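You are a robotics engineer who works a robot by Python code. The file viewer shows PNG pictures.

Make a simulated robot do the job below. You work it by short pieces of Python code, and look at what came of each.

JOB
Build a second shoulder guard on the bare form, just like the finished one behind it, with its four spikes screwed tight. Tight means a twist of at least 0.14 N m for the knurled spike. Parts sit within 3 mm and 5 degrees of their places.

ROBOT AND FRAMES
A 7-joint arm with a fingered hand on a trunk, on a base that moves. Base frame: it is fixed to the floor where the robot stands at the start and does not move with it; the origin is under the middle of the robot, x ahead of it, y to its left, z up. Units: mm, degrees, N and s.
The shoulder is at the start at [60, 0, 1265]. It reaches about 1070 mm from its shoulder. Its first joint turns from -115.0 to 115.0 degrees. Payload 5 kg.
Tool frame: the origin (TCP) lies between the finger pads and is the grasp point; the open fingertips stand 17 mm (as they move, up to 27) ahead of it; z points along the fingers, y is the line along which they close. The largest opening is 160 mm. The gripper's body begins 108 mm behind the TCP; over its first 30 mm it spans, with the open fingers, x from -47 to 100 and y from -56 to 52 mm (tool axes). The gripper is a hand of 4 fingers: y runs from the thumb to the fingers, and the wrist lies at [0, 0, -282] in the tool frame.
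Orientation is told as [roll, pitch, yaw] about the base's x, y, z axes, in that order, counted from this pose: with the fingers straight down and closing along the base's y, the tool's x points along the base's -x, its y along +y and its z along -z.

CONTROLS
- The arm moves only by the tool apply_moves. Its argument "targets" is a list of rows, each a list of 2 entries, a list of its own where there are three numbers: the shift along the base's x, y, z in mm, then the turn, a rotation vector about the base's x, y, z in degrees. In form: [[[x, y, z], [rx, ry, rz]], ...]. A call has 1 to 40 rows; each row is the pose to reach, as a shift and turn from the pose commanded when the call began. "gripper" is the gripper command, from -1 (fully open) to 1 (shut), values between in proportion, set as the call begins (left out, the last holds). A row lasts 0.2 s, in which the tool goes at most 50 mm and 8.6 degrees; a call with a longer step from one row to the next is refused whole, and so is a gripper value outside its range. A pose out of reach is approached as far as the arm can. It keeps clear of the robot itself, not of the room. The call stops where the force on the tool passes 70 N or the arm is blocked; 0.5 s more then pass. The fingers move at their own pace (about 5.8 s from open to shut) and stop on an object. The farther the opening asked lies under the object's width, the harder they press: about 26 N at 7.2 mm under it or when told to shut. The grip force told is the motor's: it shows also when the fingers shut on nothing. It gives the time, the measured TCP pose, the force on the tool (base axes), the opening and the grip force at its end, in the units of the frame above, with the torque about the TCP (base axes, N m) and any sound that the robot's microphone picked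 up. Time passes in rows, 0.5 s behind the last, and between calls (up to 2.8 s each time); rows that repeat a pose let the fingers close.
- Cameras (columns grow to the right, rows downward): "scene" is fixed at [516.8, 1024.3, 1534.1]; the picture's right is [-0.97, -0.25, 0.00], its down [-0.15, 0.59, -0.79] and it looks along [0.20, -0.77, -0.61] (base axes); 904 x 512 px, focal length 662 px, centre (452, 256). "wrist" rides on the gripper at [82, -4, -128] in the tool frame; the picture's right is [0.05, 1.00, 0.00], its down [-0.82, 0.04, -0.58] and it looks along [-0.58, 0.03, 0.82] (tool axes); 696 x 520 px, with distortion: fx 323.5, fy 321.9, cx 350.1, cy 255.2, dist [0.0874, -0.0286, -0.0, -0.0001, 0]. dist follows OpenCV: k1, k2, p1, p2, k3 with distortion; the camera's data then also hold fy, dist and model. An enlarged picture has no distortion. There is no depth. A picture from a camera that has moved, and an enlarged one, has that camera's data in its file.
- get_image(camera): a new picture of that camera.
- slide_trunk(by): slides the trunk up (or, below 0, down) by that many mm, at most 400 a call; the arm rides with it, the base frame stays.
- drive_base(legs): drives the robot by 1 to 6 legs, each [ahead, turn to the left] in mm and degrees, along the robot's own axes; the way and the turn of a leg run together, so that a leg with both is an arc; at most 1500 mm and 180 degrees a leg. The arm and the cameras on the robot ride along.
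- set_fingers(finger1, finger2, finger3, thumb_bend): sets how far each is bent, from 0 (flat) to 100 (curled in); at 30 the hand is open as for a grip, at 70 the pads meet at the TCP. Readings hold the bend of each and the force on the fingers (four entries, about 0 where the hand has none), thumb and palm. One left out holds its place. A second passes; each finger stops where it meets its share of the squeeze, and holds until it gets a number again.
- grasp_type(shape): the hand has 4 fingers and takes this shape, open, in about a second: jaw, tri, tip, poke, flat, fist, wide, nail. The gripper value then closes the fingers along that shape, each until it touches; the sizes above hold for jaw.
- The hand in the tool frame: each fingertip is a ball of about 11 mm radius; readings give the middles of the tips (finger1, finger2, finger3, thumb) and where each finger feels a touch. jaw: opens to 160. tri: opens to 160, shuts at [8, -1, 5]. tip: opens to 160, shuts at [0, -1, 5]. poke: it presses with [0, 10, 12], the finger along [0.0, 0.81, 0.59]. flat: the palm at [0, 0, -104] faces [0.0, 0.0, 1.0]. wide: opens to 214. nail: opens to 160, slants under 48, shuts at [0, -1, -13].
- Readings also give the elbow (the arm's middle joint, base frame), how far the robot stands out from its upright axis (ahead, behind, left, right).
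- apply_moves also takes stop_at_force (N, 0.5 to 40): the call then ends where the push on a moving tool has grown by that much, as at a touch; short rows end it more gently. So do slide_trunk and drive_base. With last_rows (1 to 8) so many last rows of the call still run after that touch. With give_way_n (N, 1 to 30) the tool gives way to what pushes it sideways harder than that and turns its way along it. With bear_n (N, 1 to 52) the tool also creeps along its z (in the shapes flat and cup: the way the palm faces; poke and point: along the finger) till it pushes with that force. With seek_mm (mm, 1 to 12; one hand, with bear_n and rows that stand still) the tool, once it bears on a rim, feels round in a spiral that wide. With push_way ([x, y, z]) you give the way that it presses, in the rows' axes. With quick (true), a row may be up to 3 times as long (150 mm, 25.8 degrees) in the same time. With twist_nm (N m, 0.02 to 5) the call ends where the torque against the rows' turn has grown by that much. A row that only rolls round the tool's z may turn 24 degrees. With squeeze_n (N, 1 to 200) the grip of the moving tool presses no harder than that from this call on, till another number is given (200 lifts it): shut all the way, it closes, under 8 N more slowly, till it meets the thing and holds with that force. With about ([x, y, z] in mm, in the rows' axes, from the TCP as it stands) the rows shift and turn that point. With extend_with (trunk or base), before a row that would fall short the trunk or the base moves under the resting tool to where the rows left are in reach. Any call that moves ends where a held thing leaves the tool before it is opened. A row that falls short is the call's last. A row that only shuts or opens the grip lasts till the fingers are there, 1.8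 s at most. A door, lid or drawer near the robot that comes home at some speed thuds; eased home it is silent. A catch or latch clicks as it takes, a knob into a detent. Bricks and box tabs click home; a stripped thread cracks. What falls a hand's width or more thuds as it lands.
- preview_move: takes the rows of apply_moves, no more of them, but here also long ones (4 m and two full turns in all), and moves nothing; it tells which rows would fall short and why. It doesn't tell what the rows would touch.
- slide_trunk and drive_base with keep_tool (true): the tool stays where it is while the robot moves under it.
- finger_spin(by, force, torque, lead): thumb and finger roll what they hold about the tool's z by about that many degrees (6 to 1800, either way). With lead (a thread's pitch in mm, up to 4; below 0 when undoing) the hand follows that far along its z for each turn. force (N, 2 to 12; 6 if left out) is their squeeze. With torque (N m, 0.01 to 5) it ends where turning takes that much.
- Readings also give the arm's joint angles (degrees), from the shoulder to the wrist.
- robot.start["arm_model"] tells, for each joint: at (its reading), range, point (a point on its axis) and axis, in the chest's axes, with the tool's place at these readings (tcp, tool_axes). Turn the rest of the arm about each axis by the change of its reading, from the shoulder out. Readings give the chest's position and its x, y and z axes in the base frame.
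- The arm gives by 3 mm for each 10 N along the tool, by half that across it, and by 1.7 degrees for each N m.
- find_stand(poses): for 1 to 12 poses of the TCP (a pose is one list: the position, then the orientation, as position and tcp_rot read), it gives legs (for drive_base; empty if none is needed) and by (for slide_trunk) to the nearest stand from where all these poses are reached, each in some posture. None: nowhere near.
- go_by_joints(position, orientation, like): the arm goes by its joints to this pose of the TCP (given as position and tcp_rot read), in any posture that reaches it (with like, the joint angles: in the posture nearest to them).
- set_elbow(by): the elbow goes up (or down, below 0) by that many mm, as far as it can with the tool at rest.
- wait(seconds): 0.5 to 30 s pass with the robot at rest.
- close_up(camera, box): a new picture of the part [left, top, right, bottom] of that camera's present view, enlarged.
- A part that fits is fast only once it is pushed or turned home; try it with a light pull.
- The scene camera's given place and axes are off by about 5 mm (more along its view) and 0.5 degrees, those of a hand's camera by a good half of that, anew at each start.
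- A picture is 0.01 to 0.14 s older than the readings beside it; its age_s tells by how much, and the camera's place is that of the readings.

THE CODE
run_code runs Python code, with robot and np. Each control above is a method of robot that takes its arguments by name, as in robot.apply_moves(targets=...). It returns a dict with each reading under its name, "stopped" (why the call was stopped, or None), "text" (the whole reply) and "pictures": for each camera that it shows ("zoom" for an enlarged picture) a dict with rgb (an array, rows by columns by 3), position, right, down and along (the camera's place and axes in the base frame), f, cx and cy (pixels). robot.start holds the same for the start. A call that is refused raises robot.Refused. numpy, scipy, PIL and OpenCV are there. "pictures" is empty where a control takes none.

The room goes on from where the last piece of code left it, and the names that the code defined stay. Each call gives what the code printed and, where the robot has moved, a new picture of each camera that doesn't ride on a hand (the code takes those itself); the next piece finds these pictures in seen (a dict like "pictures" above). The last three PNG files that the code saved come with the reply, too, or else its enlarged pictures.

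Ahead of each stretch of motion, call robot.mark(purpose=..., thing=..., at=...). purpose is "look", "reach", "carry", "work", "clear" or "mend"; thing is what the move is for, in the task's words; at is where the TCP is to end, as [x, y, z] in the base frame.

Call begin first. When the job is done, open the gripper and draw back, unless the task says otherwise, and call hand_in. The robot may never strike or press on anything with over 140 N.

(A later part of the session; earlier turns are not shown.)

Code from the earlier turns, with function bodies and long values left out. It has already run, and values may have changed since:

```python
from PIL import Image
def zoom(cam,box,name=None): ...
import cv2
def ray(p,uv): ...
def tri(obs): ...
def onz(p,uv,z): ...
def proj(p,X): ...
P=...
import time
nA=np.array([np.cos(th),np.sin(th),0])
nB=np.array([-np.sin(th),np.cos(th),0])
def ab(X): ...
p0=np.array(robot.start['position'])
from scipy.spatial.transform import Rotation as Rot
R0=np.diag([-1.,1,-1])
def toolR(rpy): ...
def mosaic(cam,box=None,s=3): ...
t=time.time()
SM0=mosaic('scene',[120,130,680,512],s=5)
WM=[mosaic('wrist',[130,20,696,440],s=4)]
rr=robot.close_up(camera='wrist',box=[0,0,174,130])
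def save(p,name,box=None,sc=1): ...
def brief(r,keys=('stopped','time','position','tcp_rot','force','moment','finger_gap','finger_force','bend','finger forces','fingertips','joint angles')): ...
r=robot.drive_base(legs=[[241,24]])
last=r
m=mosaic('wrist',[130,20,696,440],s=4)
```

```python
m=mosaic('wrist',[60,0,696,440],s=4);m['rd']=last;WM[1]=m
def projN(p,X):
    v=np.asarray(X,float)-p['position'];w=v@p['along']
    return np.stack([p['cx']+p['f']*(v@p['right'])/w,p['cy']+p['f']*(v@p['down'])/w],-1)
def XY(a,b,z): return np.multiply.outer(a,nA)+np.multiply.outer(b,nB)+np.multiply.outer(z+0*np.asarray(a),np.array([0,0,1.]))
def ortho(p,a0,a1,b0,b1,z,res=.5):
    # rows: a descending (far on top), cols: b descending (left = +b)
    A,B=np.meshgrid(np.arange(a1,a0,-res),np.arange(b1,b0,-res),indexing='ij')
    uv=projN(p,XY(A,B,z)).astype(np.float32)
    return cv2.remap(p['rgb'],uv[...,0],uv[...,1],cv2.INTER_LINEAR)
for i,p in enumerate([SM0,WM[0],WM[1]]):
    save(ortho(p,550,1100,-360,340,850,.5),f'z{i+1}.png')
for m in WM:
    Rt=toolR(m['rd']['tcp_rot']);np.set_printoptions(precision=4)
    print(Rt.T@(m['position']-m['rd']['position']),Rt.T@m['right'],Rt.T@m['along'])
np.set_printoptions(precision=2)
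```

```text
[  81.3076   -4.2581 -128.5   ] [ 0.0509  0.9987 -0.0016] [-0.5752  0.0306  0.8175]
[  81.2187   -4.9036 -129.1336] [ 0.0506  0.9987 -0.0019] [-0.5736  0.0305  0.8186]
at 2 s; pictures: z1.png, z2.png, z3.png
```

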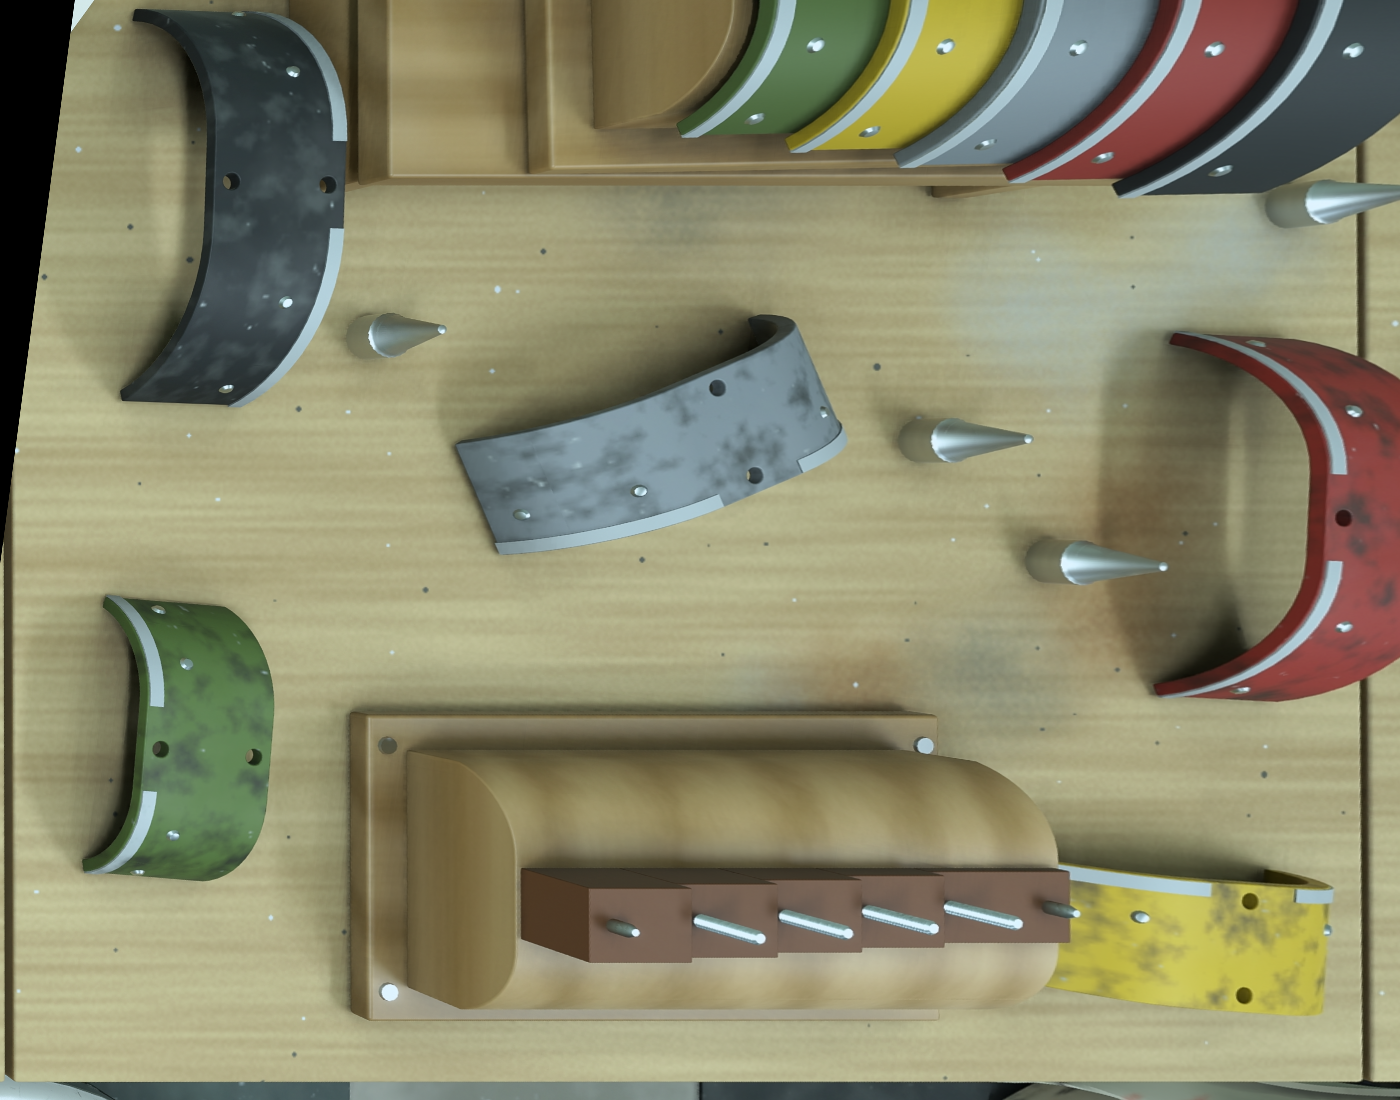

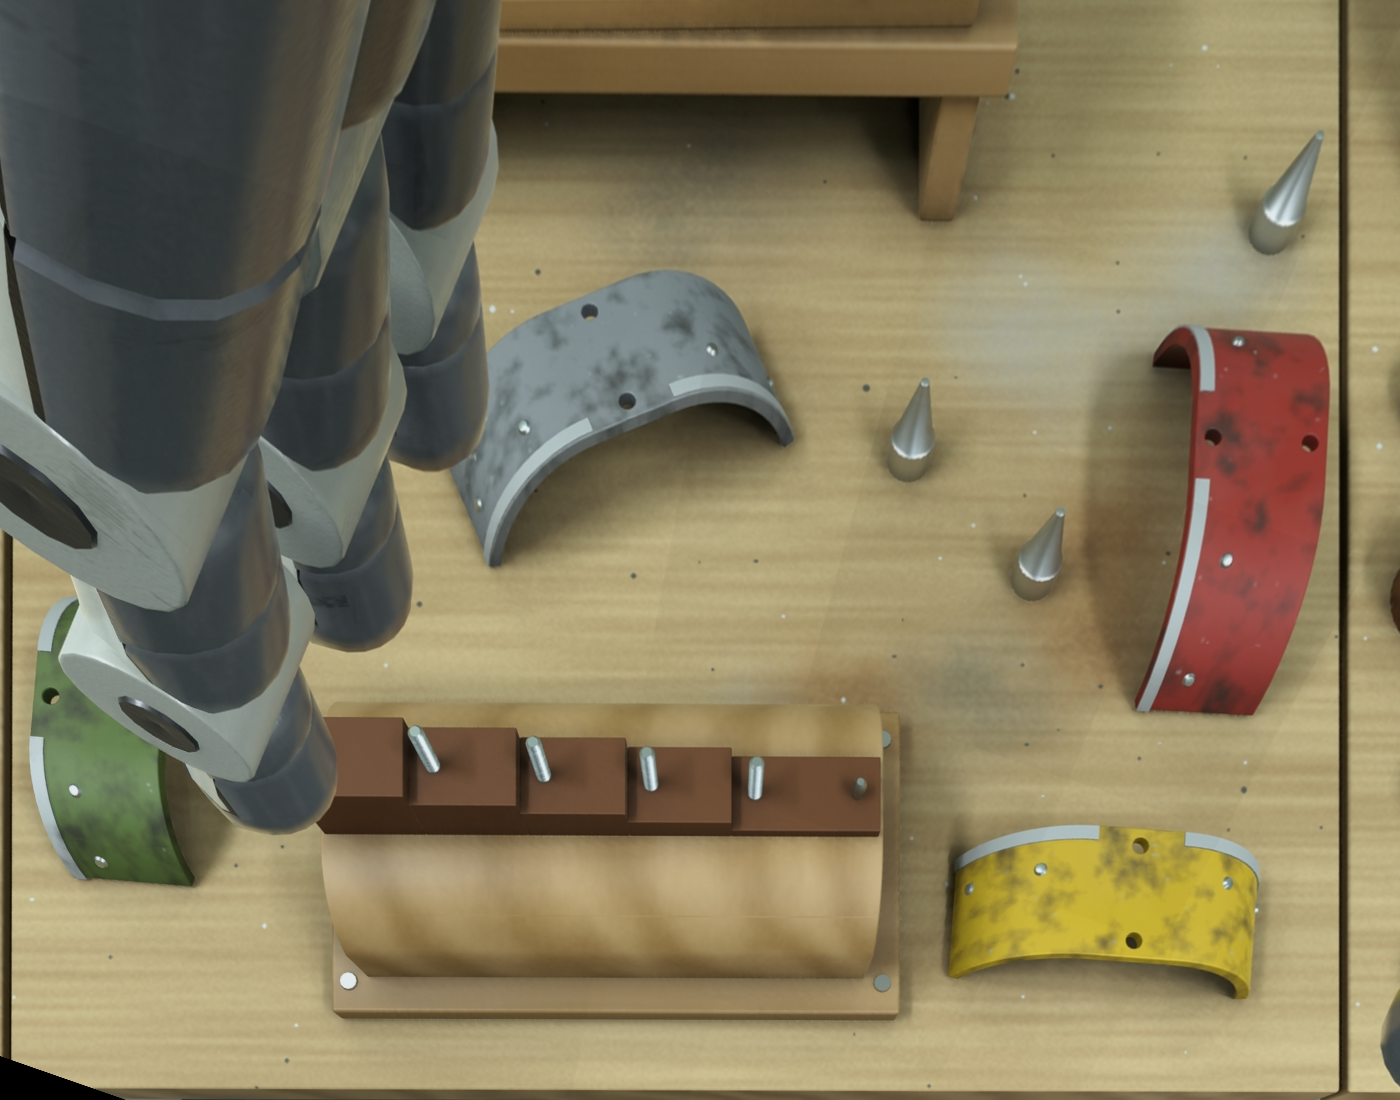

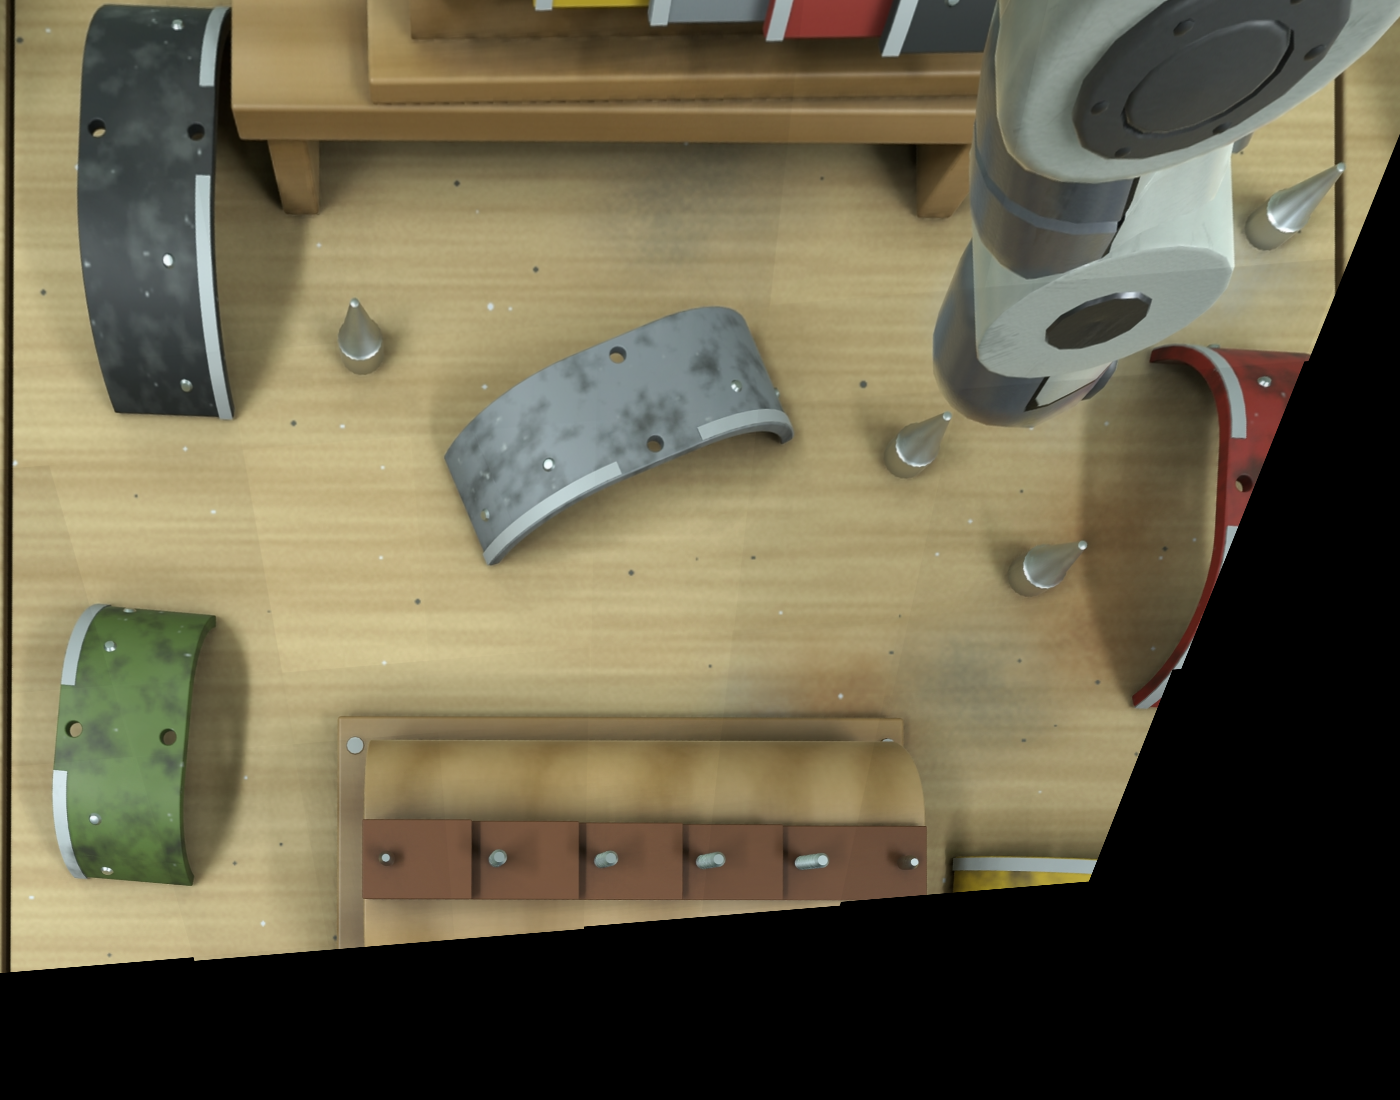

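```python
from scipy import ndimage as ndi
from scipy.optimize import least_squares
from scipy.spatial import cKDTree
def blobs(p,z,box=(560,1100,-360,340),res=.33,pc=None,thr=7):
    pc=pc or p
    o=ortho(pc,*box,z,res).astype(np.float32);g=o.mean(2)
    hsv=cv2.cvtColor(cv2.medianBlur(o.astype(np.uint8),21),cv2.COLOR_RGB2HSV)
    ok=(hsv[...,0]>14)&(hsv[...,0]<42)&(hsv[...,1]>25)&(hsv[...,1]<135)&(hsv[...,2]>90)
    ok=cv2.erode(ok.astype(np.uint8),np.ones((15,15)))>0
    bg=cv2.medianBlur(g.astype(np.uint8),25).astype(np.float32)
    d=cv2.GaussianBlur(g-bg,(0,0),1.6);ad=np.abs(d)
    pk=np.argwhere((ad==ndi.maximum_filter(ad,15))&(ad>thr*1.6)&ok)
    out=[]
    for r_,c_ in pk:
        if r_<13 or c_<13 or r_>g.shape[0]-14 or c_>g.shape[1]-14: continue
        w=d[r_-12:r_+13,c_-12:c_+13]*np.sign(d[r_,c_]);t=w[12,12]*.5
        lab,_=ndi.label(w>t);mk=lab==lab[12,12]
        if mk[[0,1,2,-3,-2,-1]].any() or mk[:,[0,1,2,-3,-2,-1]].any(): continue
        ww=(w-t)*mk;cr,cc=ndi.center_of_mass(ww)
        yy,xx=np.nonzero(mk)
        if len(yy)<6: continue
        ev=np.linalg.eigvalsh(np.cov(yy,xx))
        if ev[1]>2.5*ev[0]: continue
        a=box[1]-(r_-12+cr)*res;b=box[3]-(c_-12+cc)*res
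        out.append([a,b,d[r_,c_],*projN(pc,XY(a,b,z))])
    return np.array(out)
BS=blobs(SM0,850);B0=blobs(WM[0],850);B1=blobs(WM[1],850);print(len(BS),len(B0),len(B1))
def o2ab(u,v): return [1100-v*.5,340-u*.5]
def match(BA,BB,H=None,tol=2.):
    q=BB[:,:2] if H is None else cv2.perspectiveTransform(BB[None,:,:2].astype(float),H)[0]
    d,i=cKDTree(BA[:,:2]).query(q)
    return [(i[j],j) for j in range(len(q)) if d[j]<tol and BA[i[j],2]*BB[j,2]>0]
H0=cv2.findHomography(np.array([o2ab(*x) for x in[(538,271),(866,387),(419,603),(1244,789),(286,1060),(843,699)]]),np.array([o2ab(*x) for x in[(543,251),(877,367),(425,589),(1264,774),(294,1054),(855,684)]]))[0]
H1=cv2.findHomography(np.array([o2ab(*x) for x in[(535,269),(863,384),(417,601),(43,292),(263,923),(840,696)]]),np.array([o2ab(*x) for x in[(543,251),(877,367),(425,589),(44,277),(270,917),(855,684)]]))[0]
OBS=[]  # (image index or -1, point id, uv)
for k,(B,H) in enumerate([(B0,H0),(B1,H1)]):
    mm=match(BS,B,H);print(len(mm))
    for i,j in mm: OBS.append((k,int(i),B[j,3:5]))
def corr(p,c,e=None):
    M=np.stack([p['right'],p['down'],p['along']],1);U,_,Vt=np.linalg.svd(M);M=U@Vt
    pos=p['position']+M@c[:3];M=M@Rot.from_rotvec(np.radians(c[3:])).as_matrix()
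    if e is not None: pos=pos+e[:3];M=Rot.from_rotvec(np.radians(e[3:])).as_matrix()@M
    q=dict(p);q.update(position=pos,right=M[:,0],down=M[:,1],along=M[:,2]);return q
def onzN(p,uv,z):
    uv=np.asarray(uv,float);d=np.multiply.outer((uv[...,0]-p['cx'])/p['f'],p['right'])+np.multiply.outer((uv[...,1]-p['cy'])/p['f'],p['down'])+p['along']
    return p['position']+d*((z-p['position'][2])/d[...,2])[...,None]
CAL={}
def BA(sp=.3,sr=.06,extra=None):
    n=len(WM)
    G=[(np.array([o[1] for o in OBS if o[0]==k],int),np.array([o[2] for o in OBS if o[0]==k])) for k in range(n)]
    def res(x):
        cs,cw,z=x[:6],x[6:12],x[12];E=x[13:].reshape(n,6)
        XS=onzN(corr(SM0,cs),BS[:,3:5],z);out=[]
        for k,(ids,uv) in enumerate(G):
            if len(ids): out.append(((onzN(corr(WM[k],cw,E[k]),uv,z)-XS[ids])[:,:2]/.15).ravel())
        out=np.concatenate(out);out=np.sign(out)*np.sqrt(2*2.25*np.log1p(out**2/4.5))
        return np.concatenate([out,cs/[5,5,8,.5,.5,.5],cw/[3,3,4,.3,.3,.3],(E/[sp,sp,sp,sr,sr,sr]).ravel(),extra(x) if extra else []])
    x0=np.zeros(13+6*n);x0[12]=850
    if 'x' in CAL: x0[:len(CAL['x'])]=CAL['x']
    s=least_squares(res,x0,x_scale='jac');sd=np.sqrt(np.diag(np.linalg.inv(s.jac.T@s.jac)))
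    CAL.update(x=s.x,cs=s.x[:6],cw=s.x[6:12],z=s.x[12],E=s.x[13:].reshape(n,6))
    print('scene',s.x[:6],sd[:6]);print('wrist',s.x[6:12],sd[6:12]);print('z',s.x[12],sd[12]);print(CAL['E']);print('rms',np.sqrt(np.mean(s.fun[:2*len(OBS)]**2))*.15)
BA()
```

```text
70 69 57
44
41
scene [ 3.33  4.57  2.43  0.04 -0.07  0.28] [2.87 2.81 3.08 0.01 0.15 0.12]
wrist [-1.36  1.1  -1.91 -0.24 -0.26 -0.15] [2.33 2.44 3.04 0.05 0.12 0.16]
z 845.4901315370131 4.01484312945744
[[-0.01  0.01  0.07 -0.02 -0.02 -0.02]
 [ 0.03 -0.02 -0.06  0.    0.01  0.02]]
rms 0.04182294431584883
at 2 s; pictures: none, as the robot has not moved
```

```python
def CS(p): return corr(p,CAL['cs'])
def CW(k): return corr(WM[k],CAL['cw'],CAL['E'][k] if (k%len(WM))<len(CAL['E']) else None)
def sample(p,X):
    uv=projN(p,X).astype(np.float32)
    return cv2.remap(p['rgb'],uv[...,0],uv[...,1],cv2.INTER_LINEAR).astype(np.float32)
def findcirc(p,X0,R=4.,srch=4.):
    # best circle of radius R in the level plane through X0
    an=np.linspace(0,2*np.pi,48,endpoint=False);U=np.stack([np.cos(an),np.sin(an),0*an],1)
    c=np.array(X0,float)
    for s,st,dr in((srch,.25,.45),(.4,.05,.3)):
        g=np.arange(-s,s+1e-6,st);D=np.array([[x,y,0] for x in g for y in g])
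        C=(c+D)[:,None,:]
        e=np.sqrt(np.linalg.norm(sample(p,C+U*(R+dr))-sample(p,C+U*(R-dr)),axis=2)).mean(1)
        c=c+D[e.argmax()]
    return c,e.max()
def hole(cams,X0,R=4.,srch=4.):
    X=np.array(X0,float)
    for it in range(2):
        ob=[(p,projN(p,findcirc(p,X,R,srch if it==0 else 1)[0])) for p in cams];X,e=tri(ob)
    return X,e
def oray(p,u,v): return projN(p,XY(*o2ab(u,v),850))
def tri_o(l): return tri([((CS(SM0) if k<0 else CW(k)),oray(SM0 if k<0 else WM[k],*uv)) for k,uv in l])
HO={'green':[[(-1,(160,749)),(1,(74,729))],[(-1,(253,756)),(1,(168,737))]],
'gray':[[(-1,(754,475)),(1,(655,443)),(0,(626,401))],[(-1,(717,388)),(1,(617,354)),(0,(589,311))]],
'black':[[(-1,(327,185)),(1,(196,131))],[(-1,(231,182)),(1,(96,128))]],
'yellow':[[(-1,(1250,901)),(0,(1140,845))],[(-1,(1244,995)),(0,(1134,940))]]}
def holes_all():
    HL={}
    for k,v in HO.items():
        HL[k]=[]
        for l in v:
            X,e=hole([CS(SM0) if i<0 else CW(i) for i,_ in l],tri_o(l)[0],srch=1.5);HL[k].append(X)
    HL['red']=[]
    for n_ in('r_h1','r_h2'):
        X=tri([(CS(P[n_][0][0]),P[n_][0][1]),(corr(P[n_][1][0],CAL['cw'],CAL['E'][0]),P[n_][1][1])])[0]
        HL['red'].append(hole([CS(SM0),CW(0)],X,srch=1.5)[0])
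    for k,(h1,h2) in HL.items():
        d=h2-h1;print(k,ab(h1),ab(h2),'mid',(h1+h2)/2,'len %.2f yaw %.2f'%(np.linalg.norm(d),np.degrees(np.arctan2(-d[0],d[1]))),'h %.1f'%((h1[2]+h2[2])/2-CAL['z']))
    return HL
HL=holes_all()
for R in(3.6,3.8,4,4.2,4.4): print(R,findcirc(CS(SM0),HL['green'][0],R,1)[1],findcirc(CW(1),HL['gray'][0],R,1)[1])
ST=[[(-1,(1076,913)),(0,(861,780)),(1,(914,862))],[(-1,(1018,923)),(0,(756,762)),(1,(822,860))],[(-1,(934,928)),(0,(647,752)),(1,(718,859))],[(-1,(848,933)),(0,(533,742)),(1,(611,858))],[(-1,(761,938)),(0,(415,731)),(1,(499,857))],[(-1,(636,932)),(1,(385,857))]]
for l in ST: X,e=tri_o(l);print(ab(X),e)
for n_,l in {'step1 corner':[(-1,(1069,942)),(0,(879,831)),(1,(926,899))],'step2':[(-1,(944,947)),(0,(731,822)),(1,(783,899))],'step3':[(-1,(861,952)),(0,(625,814)),(1,(683,899))],'step4':[(-1,(777,957)),(0,(516,805)),(1,(579,899))],'step5':[(-1,(691,962)),(0,(403,796)),(1,(472,899))],'step5end':[(-1,(590,962)),(1,(362,898))],'step5end2':[(-1,(589,888)),(1,(362,819))],'bench':[(-1,(390,177)),(1,(233,105))],'leg':[(-1,(935,196)),(0,(920,219))],
 'spD':[(-1,(442,329)),(1,(354,301))],'spB':[(-1,(1029,439)),(1,(947,415)),(0,(925,381))],'spA':[(-1,(1163,567)),(1,(1083,544)),(0,(1060,512))]}.items():
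    X,e=tri_o(l);print(n_,ab(X),e)
g=ab((HL['green'][0]+HL['green'][1])/2)
save(np.hstack([ortho(p,g[0]-80,g[0]+80,g[1]-50,g[1]+50,g[2],.2) for p in(CS(SM0),CW(1))]),'z1.png')
```

```text
green [732.05 287.78 882.69] [728.19 243.63 882.32] mid [575.6  521.88 882.51] len 44.32 yaw -162.81 h 37.0
gray [860.8   17.93 893.25] [901.49  35.06 893.17] mid [805.82 357.46 893.21] len 44.16 yaw -44.97 h 47.7
black [994.27 225.19 903.92] [995.97 269.3  903.9 ] mid [827.93 604.92 903.91] len 44.14 yaw 19.99 h 58.4
yellow [ 660.67 -219.39  887.83] [ 616.58 -216.23  887.9 ] mid [673.58  39.63 887.87] len 44.20 yaw 108.10 h 42.4
red [ 840.55 -247.79  898.62] [ 838.15 -292.    898.57] mid [879.1   67.25 898.59] len 44.28 yaw -160.91 h 53.1
3.6 7.011699 7.0073013
3.8 8.749282 8.158592
4 9.205283 8.3350935
4.2 8.065984 7.323307
4.4 6.0006294 5.6602073
[667.82 -83.65 926.92] [0.1, 0.4, 0.3]
[667.8  -39.22 940.48] [0.3, 0.2, 0.1]
[667.89   4.76 946.59] [0.2, 0.1, 0.2]
[667.94  48.88 952.78] [0.1, 0.0, 0.0]
[668.07  93.13 959.21] [0.2, 0.1, 0.2]
[668.38 137.66 952.19] [0.1, 0.1]
step1 corner [651.86 -93.25 917.45] [0.1, 0.3, 0.2]
step2 [651.97 -29.21 923.81] [0.1, 0.1, 0.1]
step3 [651.96  14.98 929.89] [0.1, 0.2, 0.3]
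step4 [652.05  59.17 936.13] [0.1, 0.1, 0.2]
step5 [652.11 103.31 942.3 ] [0.2, 0.2, 0.3]
step5end [652.39 147.49 942.84] [0.1, 0.1]
step5end2 [684.13 147.55 942.72] [0.0, 0.0]
bench [995.72 206.11 915.32] [0.6, 0.6]
leg [ 999.84 -126.56  847.01] [0.3, 0.3]
spD [930.05 156.32 886.11] [0.2, 0.2]
spB [ 877.69 -120.02  886.11] [0.2, 0.1, 0.1]
spA [ 817.39 -183.24  885.83] [0.3, 0.4, 0.2]
at 2 s; pictures: z1.png
```

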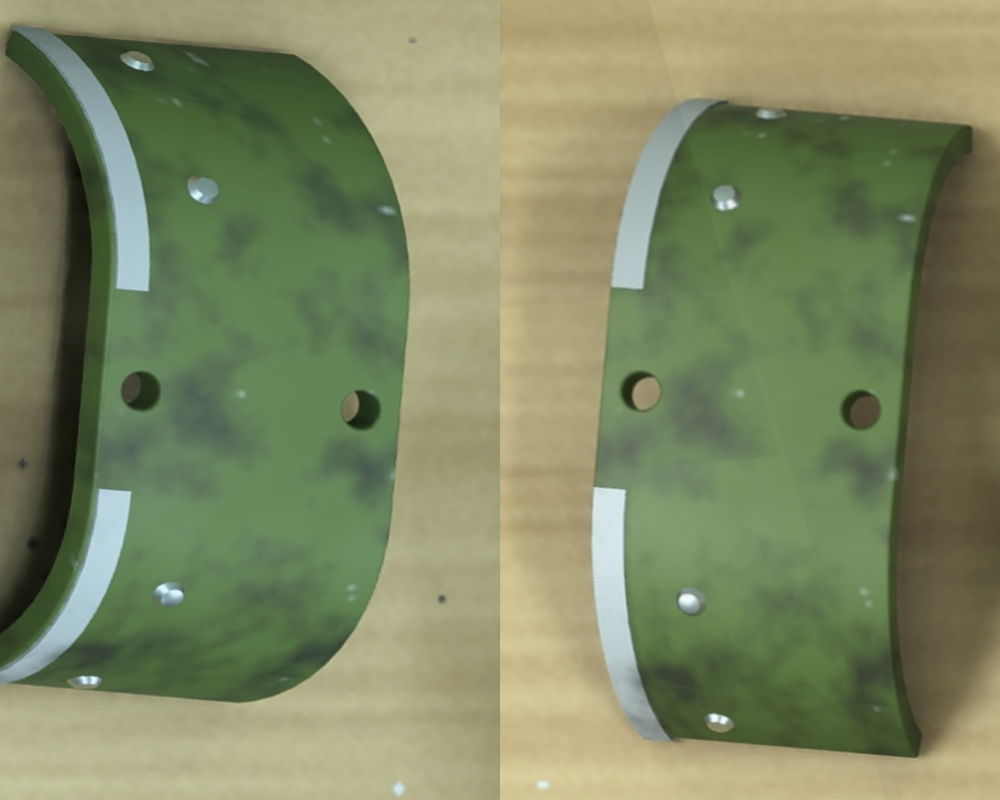

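```python
def tipsW(rd):
    return np.array(rd['position'])+np.array(rd['fingertips'])@toolR(rd['tcp_rot']).T
def drawball(im,p,X,R=11,col=(255,0,0)):
    v=X-p['position'];d=np.linalg.norm(v);v/=d;u=np.cross(v,[0.3,0.1,1]);u/=np.linalg.norm(u);w=np.cross(v,u)
    an=np.linspace(0,2*np.pi,60);rr=R*d/np.sqrt(d*d-R*R)
    for q in projN(p,X+rr*(np.outer(np.cos(an),u)+np.outer(np.sin(an),w))): cv2.circle(im,(int(round(q[0])),int(round(q[1]))),1,col,-1)
p=CW(1);im=p['rgb'].copy()
for X in tipsW(last): drawball(im,p,X)
save(np.hstack([im[450:1250,150:700],im[450:1250,1650:2300]]),'z1.png')
sh=mosaic('scene',[440,120,590,215],s=6);p=CS(sh);im=p['rgb'].copy();SH=[(sh,last)]
for X in tipsW(last): drawball(im,p,X)
save(im,'z2.png')
cur=np.array(last['position'])
def pv(pts,cur,yaw):
    r=robot.preview_move(targets=[[list(np.array(q[:3])-cur),[0,0,q[3]-yaw]] for q in pts]);print(r['text'][:500])
pv([[600,460,1100,-70],[575.6,521.9,980,-162.8],[575.6,521.9,897,-162.8]],cur,24)
pv([[640,200,1000,22],[660,120,1000,65],[673.6,39.6,980,108.1],[673.6,39.6,902,108.1]],cur,24)
pv([[640,200,1000,22],[760,120,1000,-70],[879,67,980,-160.9],[879,67,912,-160.9]],cur,24)
pv([[640,200,1000,22],[814,600,1000,20],[814,600,918,20]],cur,24)
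pv([[640,200,1000,22],[1035,96,1000,-68],[1035,96,865,-68]],cur,24)
```

```text
every row is in reach
fingertips at the last pose, as now bent (base frame): [[631.0, 444.0, 891.0], [602.0, 435.0, 890.0], [574.0, 426.0, 890.0], [549.0, 609.0, 893.0]]
every row is in reach
fingertips at the last pose, as now bent (base frame): [[598.0, -17.0, 896.0], [588.0, 11.0, 895.0], [579.0, 40.0, 895.0], [761.0, 67.0, 898.0]]
every row is in reach
fingertips at the last pose, as now bent (base frame): [[937.0, -9.0, 906.0], [909.0, -19.0, 905.0], [880.0, -28.0, 905.0], [849.0, 153.0, 908.0]]
every row is in reach
fingertips at the last pose, as now bent (base frame): [[755.0, 674.0, 912.0], [784.0, 684.0, 911.0], [812.0, 694.0, 911.0], [846.0, 513.0, 914.0]]
every row is in reach
fingertips at the last pose, as now bent (base frame): [[1108.0, 157.0, 859.0], [1119.0, 129.0, 858.0], [1130.0, 101.0, 858.0], [950.0, 61.0, 861.0]]
at 2 s; pictures: scene, z1.png, z2.png
```

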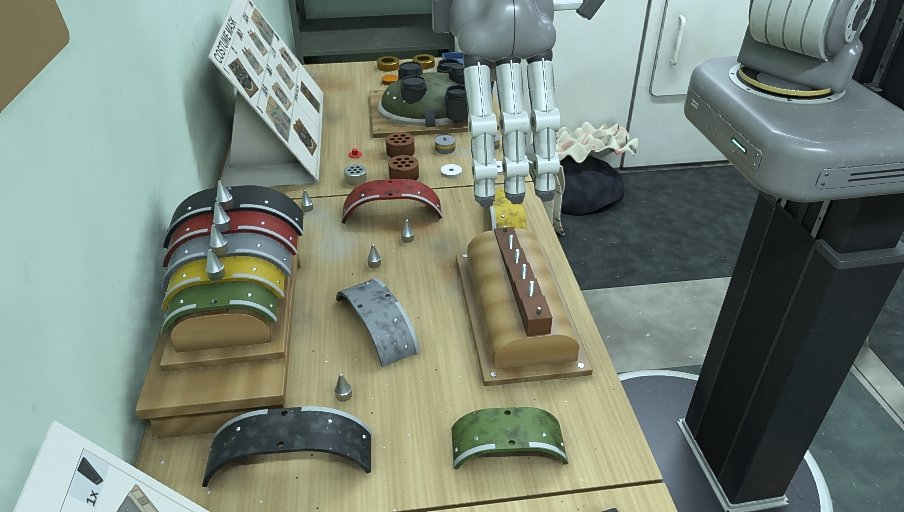

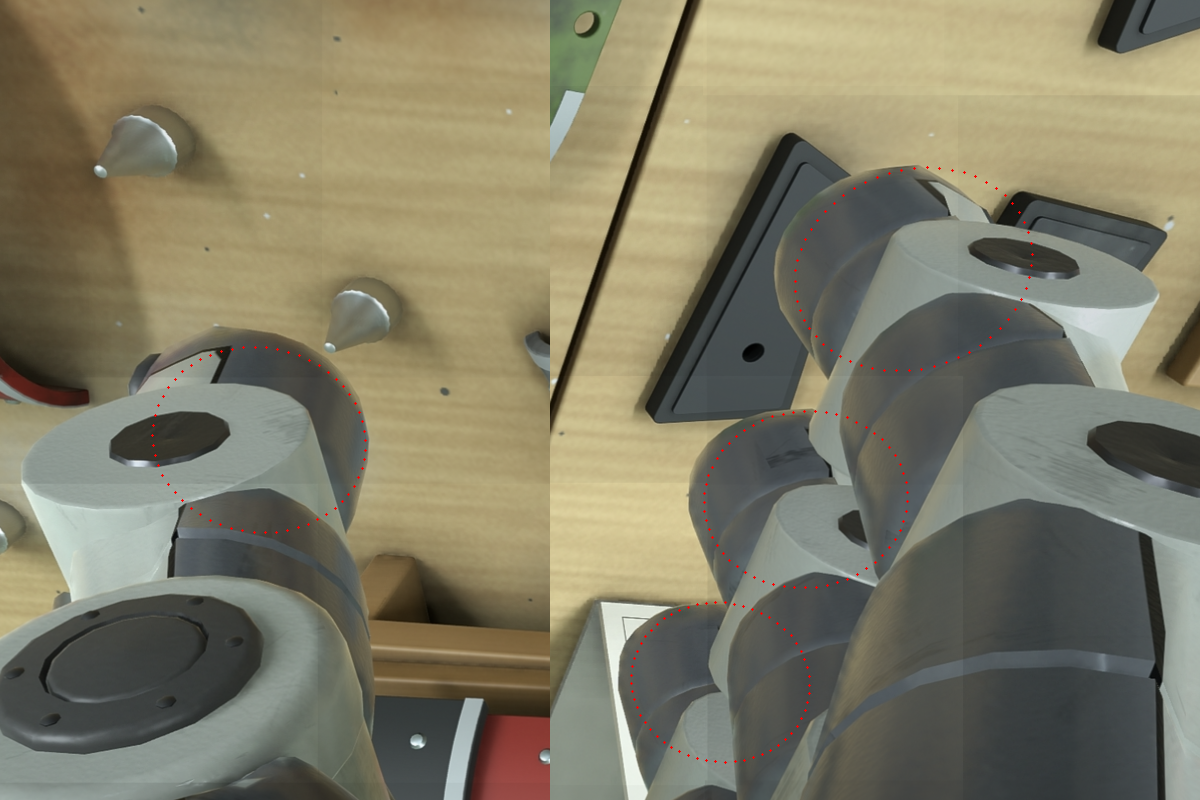

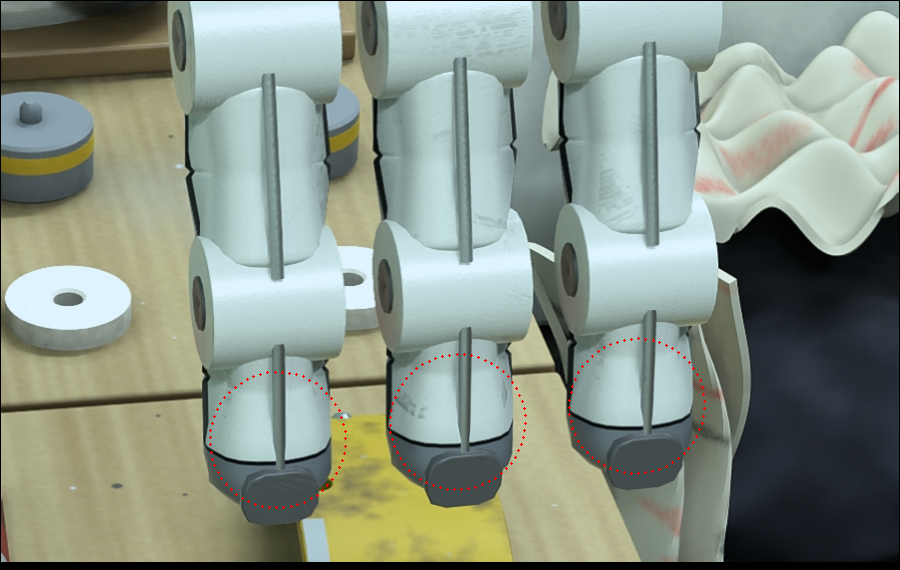

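```python
def toolpt(p,rd,uv,axis,val):
    Rt=toolR(rd['tcp_rot']);o,d=ray(p,uv);o=Rt.T@(o-rd['position']);d=Rt.T@d
    return o+d*(val-o[axis])/d[axis]
print('f1 dip',toolpt(CW(1),last,(1025-550+1650,258+450),0,44),'pip',toolpt(CW(1),last,(1170-550+1650,455+450),0,45))
print('th dip',toolpt(CW(1),last,(170+150,438+450),0,15),'pip',toolpt(CW(1),last,(120+150,670+450),0,17))
CMD={'p':np.array(last['position']),'R':Rot.from_euler('xyz',[0,0,24.0],degrees=True)}
def Rz(y): return Rot.from_euler('z',y,degrees=True)
from scipy.interpolate import PchipInterpolator
def path(pts,turn=0.,R=None,v=45,w=8.2,tspan=(0,1),rad=30):
    """rows along waypoints with rounded corners; turn about z by 'turn' deg, ending at R if given"""
    Pp=[CMD['p']]+[np.array(q,float) for q in pts];dense=[Pp[0]]
    for i in range(1,len(Pp)-1):
        a_,b_,c_=Pp[i-1],Pp[i],Pp[i+1];l1=np.linalg.norm(b_-a_);l2=np.linalg.norm(c_-b_)
        s_=b_+(a_-b_)/l1*min(rad,l1*.5);e_=b_+(c_-b_)/l2*min(rad,l2*.5)
        dense+=[(1-t)**2*s_+2*t*(1-t)*b_+t*t*e_ for t in np.linspace(0,1,12)]
    dense=np.array(dense+[Pp[-1]]);L=np.r_[0,np.cumsum(np.linalg.norm(np.diff(dense,axis=0),axis=1)+1e-9)]
    u=np.linspace(0,1,600);X=np.stack([np.interp(u*L[-1],L,dense[:,k]) for k in range(3)],1)
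    fr=np.clip((u-tspan[0])/(tspan[1]-tspan[0]),0,1)
    Rend=Rz(turn)*CMD['R'] if R is None else R
    rem=(Rend*(Rz(turn)*CMD['R']).inv()).as_rotvec()
    Rs=Rot.from_rotvec(np.outer(fr,rem))*Rot.from_rotvec(np.outer(fr,[0,0,np.radians(turn)]))
    dt=np.maximum(np.linalg.norm(np.diff(X,axis=0),axis=1)/v,np.degrees((Rs[1:]*Rs[:-1].inv()).magnitude())/w)+1e-9
    T=np.r_[0,np.cumsum(dt)];n=int(np.ceil(T[-1]+(1 if T[-1]>1.5 else 0)))
    st=np.ones(n)
    if n>2: st[0]=st[-1]=.5
    uu=np.interp(np.cumsum(st)/st.sum()*T[-1],T,u);rows=[]
    for q in uu:
        f_=float(np.clip((q-tspan[0])/(tspan[1]-tspan[0]),0,1))
        rv=(Rot.from_rotvec(f_*rem)*Rz(turn*f_)).as_rotvec(degrees=True)
        if abs(turn*f_)>150 and rv[2]*turn<0: rv=rv*(1-360/np.linalg.norm(rv))
        x=np.array([np.interp(q*L[-1],L,dense[:,k]) for k in range(3)])-CMD['p']
        rows.append([[float(a) for a in x],[float(a) for a in rv]])
    return rows,Pp[-1],Rend
def go(pts,turn=0.,R=None,v=45,w=8.2,tspan=(0,1),rad=30,hold=0,show=True,**kw):
    global last
    rows,pe,Re=path(pts,turn,R,v,w,tspan,rad);rows+=[rows[-1]]*hold
    pvw=robot.preview_move(targets=rows)['text']
    if not pvw.startswith('every row'): raise Exception(pvw)
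    r=robot.apply_moves(targets=rows,**kw);last=r
    if r['stopped']: CMD['p']=np.array(r['position']);CMD['R']=Re if turn==0 and R is None else Rot.from_euler('xyz',r['tcp_rot'],degrees=True)
    else: CMD['p']=pe;CMD['R']=Re
    if show: print(len(rows),'rows; aim',pe,Re.as_euler('xyz',degrees=True));brief(r)
    return r
def snap(box=(100,0,620,440),s=4,name='z1.png',fit=True):
    m=mosaic('wrist',list(box),s=s);m['rd']=last;WM.append(m);k=len(WM)-1
    if name: save(m,name,sc=2/s)
    B=blobs(m,CAL['z'],pc=CW(k))
    XS=onzN(CS(SM0),BS[:,3:5],CAL['z']);BS2=BS.copy();BS2[:,0]=XS@nA;BS2[:,1]=XS@nB
    mm=[]
    if len(B):
        best=None
        for da in np.arange(-8,8.1,1):
            for db in np.arange(-8,8.1,1):
                m_=match(BS2,B+[da,db,0,0,0],None,1.5)
                if best is None or len(m_)-.01*np.hypot(da,db)>best[0]: best=(len(m_)-.01*np.hypot(da,db),m_,da,db)
        mm=best[1];print('image',k,'matches',len(mm),'shift',best[2:])
    if len(mm)>=3:
        for i,j in mm: OBS.append((k,int(i),B[j,3:5]))
    if fit: BA()
    return k
gm=(HL['green'][0]+HL['green'][1])/2
robot.mark(purpose='reach',thing='green plate',at=[float(gm[0]),float(gm[1]),896])
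go([[gm[0],gm[1],1020],[gm[0],gm[1],950]],turn=-6.8,R=Rz(17.2),gripper=-0.02,rad=60,v=35)
snap()
```

```text
f1 dip [ 44.    76.59 -26.87] pip [ 45.    62.98 -62.67]
th dip [ 15.   -85.26 -21.18] pip [ 17.   -69.01 -57.83]
10 rows; aim [575.6  521.88 950.  ] [ 0.   0.  17.2]
stopped None; time 4.3; position [575.4, 520.7, 949.0]; tcp_rot [0.2, 0.1, 17.1]; force [-0.1, -0.3, -0.6]; moment [0.0, 0.01, 0.0]; finger_gap 80.2; finger_force 0.0; bend [50.0, 50.0, 50.0, 50.0]; finger forces [0.0, 0.0, 0.1, 0.0, 0.0, 0.0]; fingertips [[30.0, 50.9, 6.4], [-0.2, 51.1, 6.8], [-29.6, 51.4, 7.0], [0.4, -53.4, 3.4]]; joint angles [-39.3, 40.9, -7.4, 106.0, -1.0, 39.3, -67.2]; {"joints allow a turn about the tool's z of": [310.0, -140.0]}
image 2 matches 12 shift (np.float64(-2.0), np.float64(3.0))
scene [3.07 2.39 6.35 0.05 0.19 0.48] [1.47 2.59 2.32 0.01 0.08 0.06]
wrist [-1.43 -1.25 -4.09 -0.22 -0.42  0.14] [1.42 2.02 2.7  0.04 0.07 0.09]
z 847.5870793873621 3.1189824134424398
[[ 0.   -0.02  0.   -0.05 -0.03 -0.03]
 [ 0.25 -0.26 -0.21 -0.03 -0.03  0.02]
 [-0.25  0.28  0.22  0.06  0.06 -0.01]]
rms 0.04113291731476617
at 4 s; pictures: scene, z1.png
```

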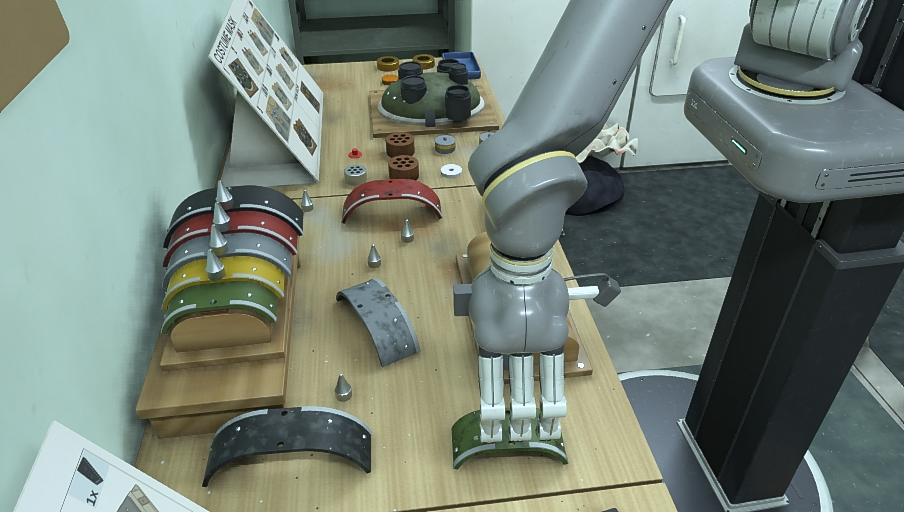

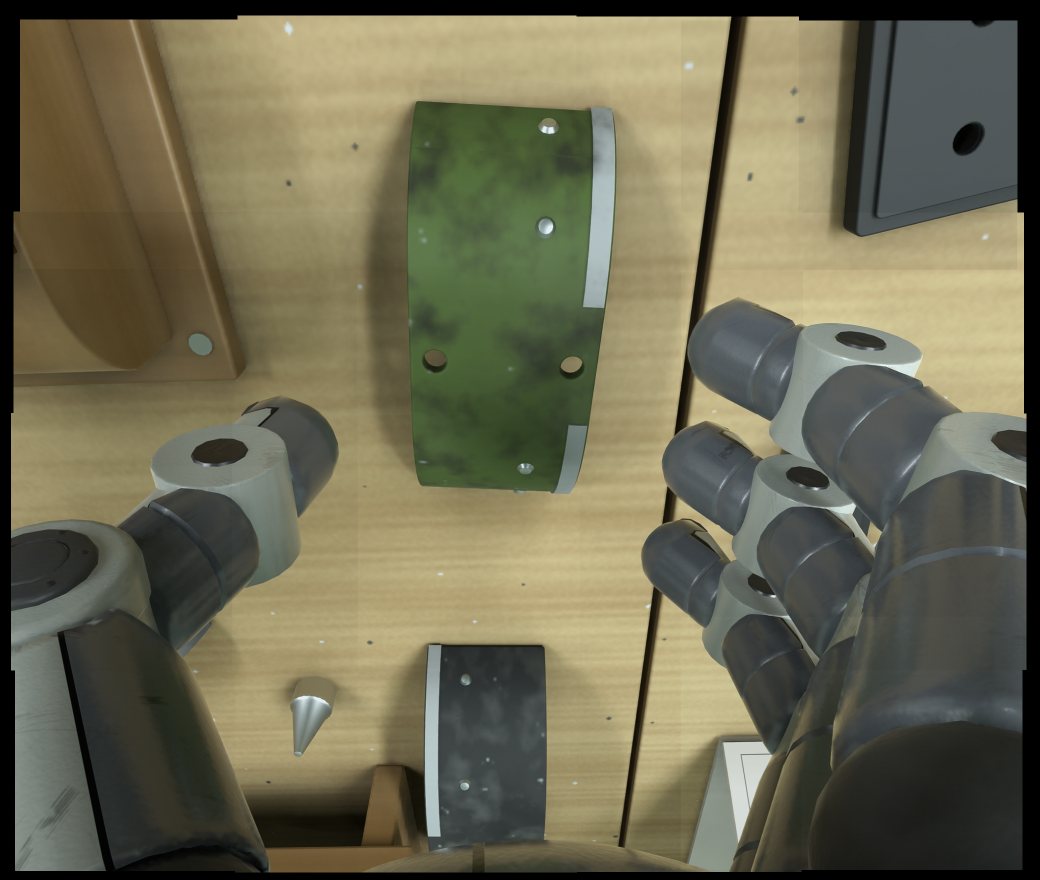

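```python
HL=holes_all()
print('f1 dip',toolpt(CW(2),last,(861*2,341*2),0,43))
print('th dip',toolpt(CW(2),last,(220*2,452*2),0,14))
p=CW(2);im=p['rgb'].copy()
for X in tipsW(last): drawball(im,p,X)
save(np.hstack([im[500:1300,250:800],im[500:1300,1200:1900]]),'z1.png')
sh=mosaic('scene',[440,385,590,475],s=6);p=CS(sh);im=p['rgb'].copy();SH.append((sh,last))
for X in tipsW(last): drawball(im,p,X)
save(im,'z2.png')
for m in WM:
    Rt=toolR(m['rd']['tcp_rot']);np.set_printoptions(precision=4)
    print(Rt.T@(m['position']-m['rd']['position']),Rt.T@m['right'],Rt.T@m['along'])
np.set_printoptions(precision=2)
# edge profile of green plate: rectify on its stripe-side face
def face(p,name,side=0,res=.15,half=95):
    h1,h2=HL[name];ey=(h2-h1);ey[2]=0;ey/=np.linalg.norm(ey);ex=np.cross(ey,[0,0,1]);c=(h1+h2)/2+ey*(30 if side else -30)
    Z,Xx=np.meshgrid(np.arange(5,-62,-res),np.arange(-half,half,res),indexing='ij')
    return sample(p,c+Xx[...,None]*ex+Z[...,None]*np.array([0,0,1.])).astype(np.uint8)
save(np.vstack([face(CS(SM0),'green'),face(CS(SM0),'black',1)]),'z3.png')
```

```text
green [729.64 285.85 884.65] [725.52 241.91 884.28] mid [573.94 519.23 884.47] len 44.14 yaw -163.16 h 36.9
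gray [856.37  16.29 895.15] [897.    33.14 895.11] mid [802.36 354.13 895.13] len 43.99 yaw -45.27 h 47.5
black [990.44 222.03 905.83] [992.43 265.91 905.7 ] mid [825.76 600.49 905.77] len 43.92 yaw 19.60 h 58.2
yellow [ 655.66 -219.04  889.75] [ 611.77 -215.6   889.88] mid [668.85  38.24 889.82] len 44.02 yaw 107.73 h 42.2
red [ 834.72 -248.33  900.51] [ 832.05 -292.36  900.48] mid [873.76  64.58 900.49] len 44.11 yaw -161.26 h 52.9
f1 dip [ 43.   62.2 -16.1]
th dip [ 14.   -59.66 -16.99]
[  81.3076   -4.2581 -128.5   ] [ 0.0509  0.9987 -0.0016] [-0.5752  0.0306  0.8175]
[  81.2187   -4.9036 -129.1336] [ 0.0506  0.9987 -0.0019] [-0.5736  0.0305  0.8186]
[  79.6121   -3.9015 -128.1756] [0.0531 0.9987 0.0022] [-0.5747  0.0288  0.8178]
at 4 s; pictures: z1.png, z2.png, z3.png
```

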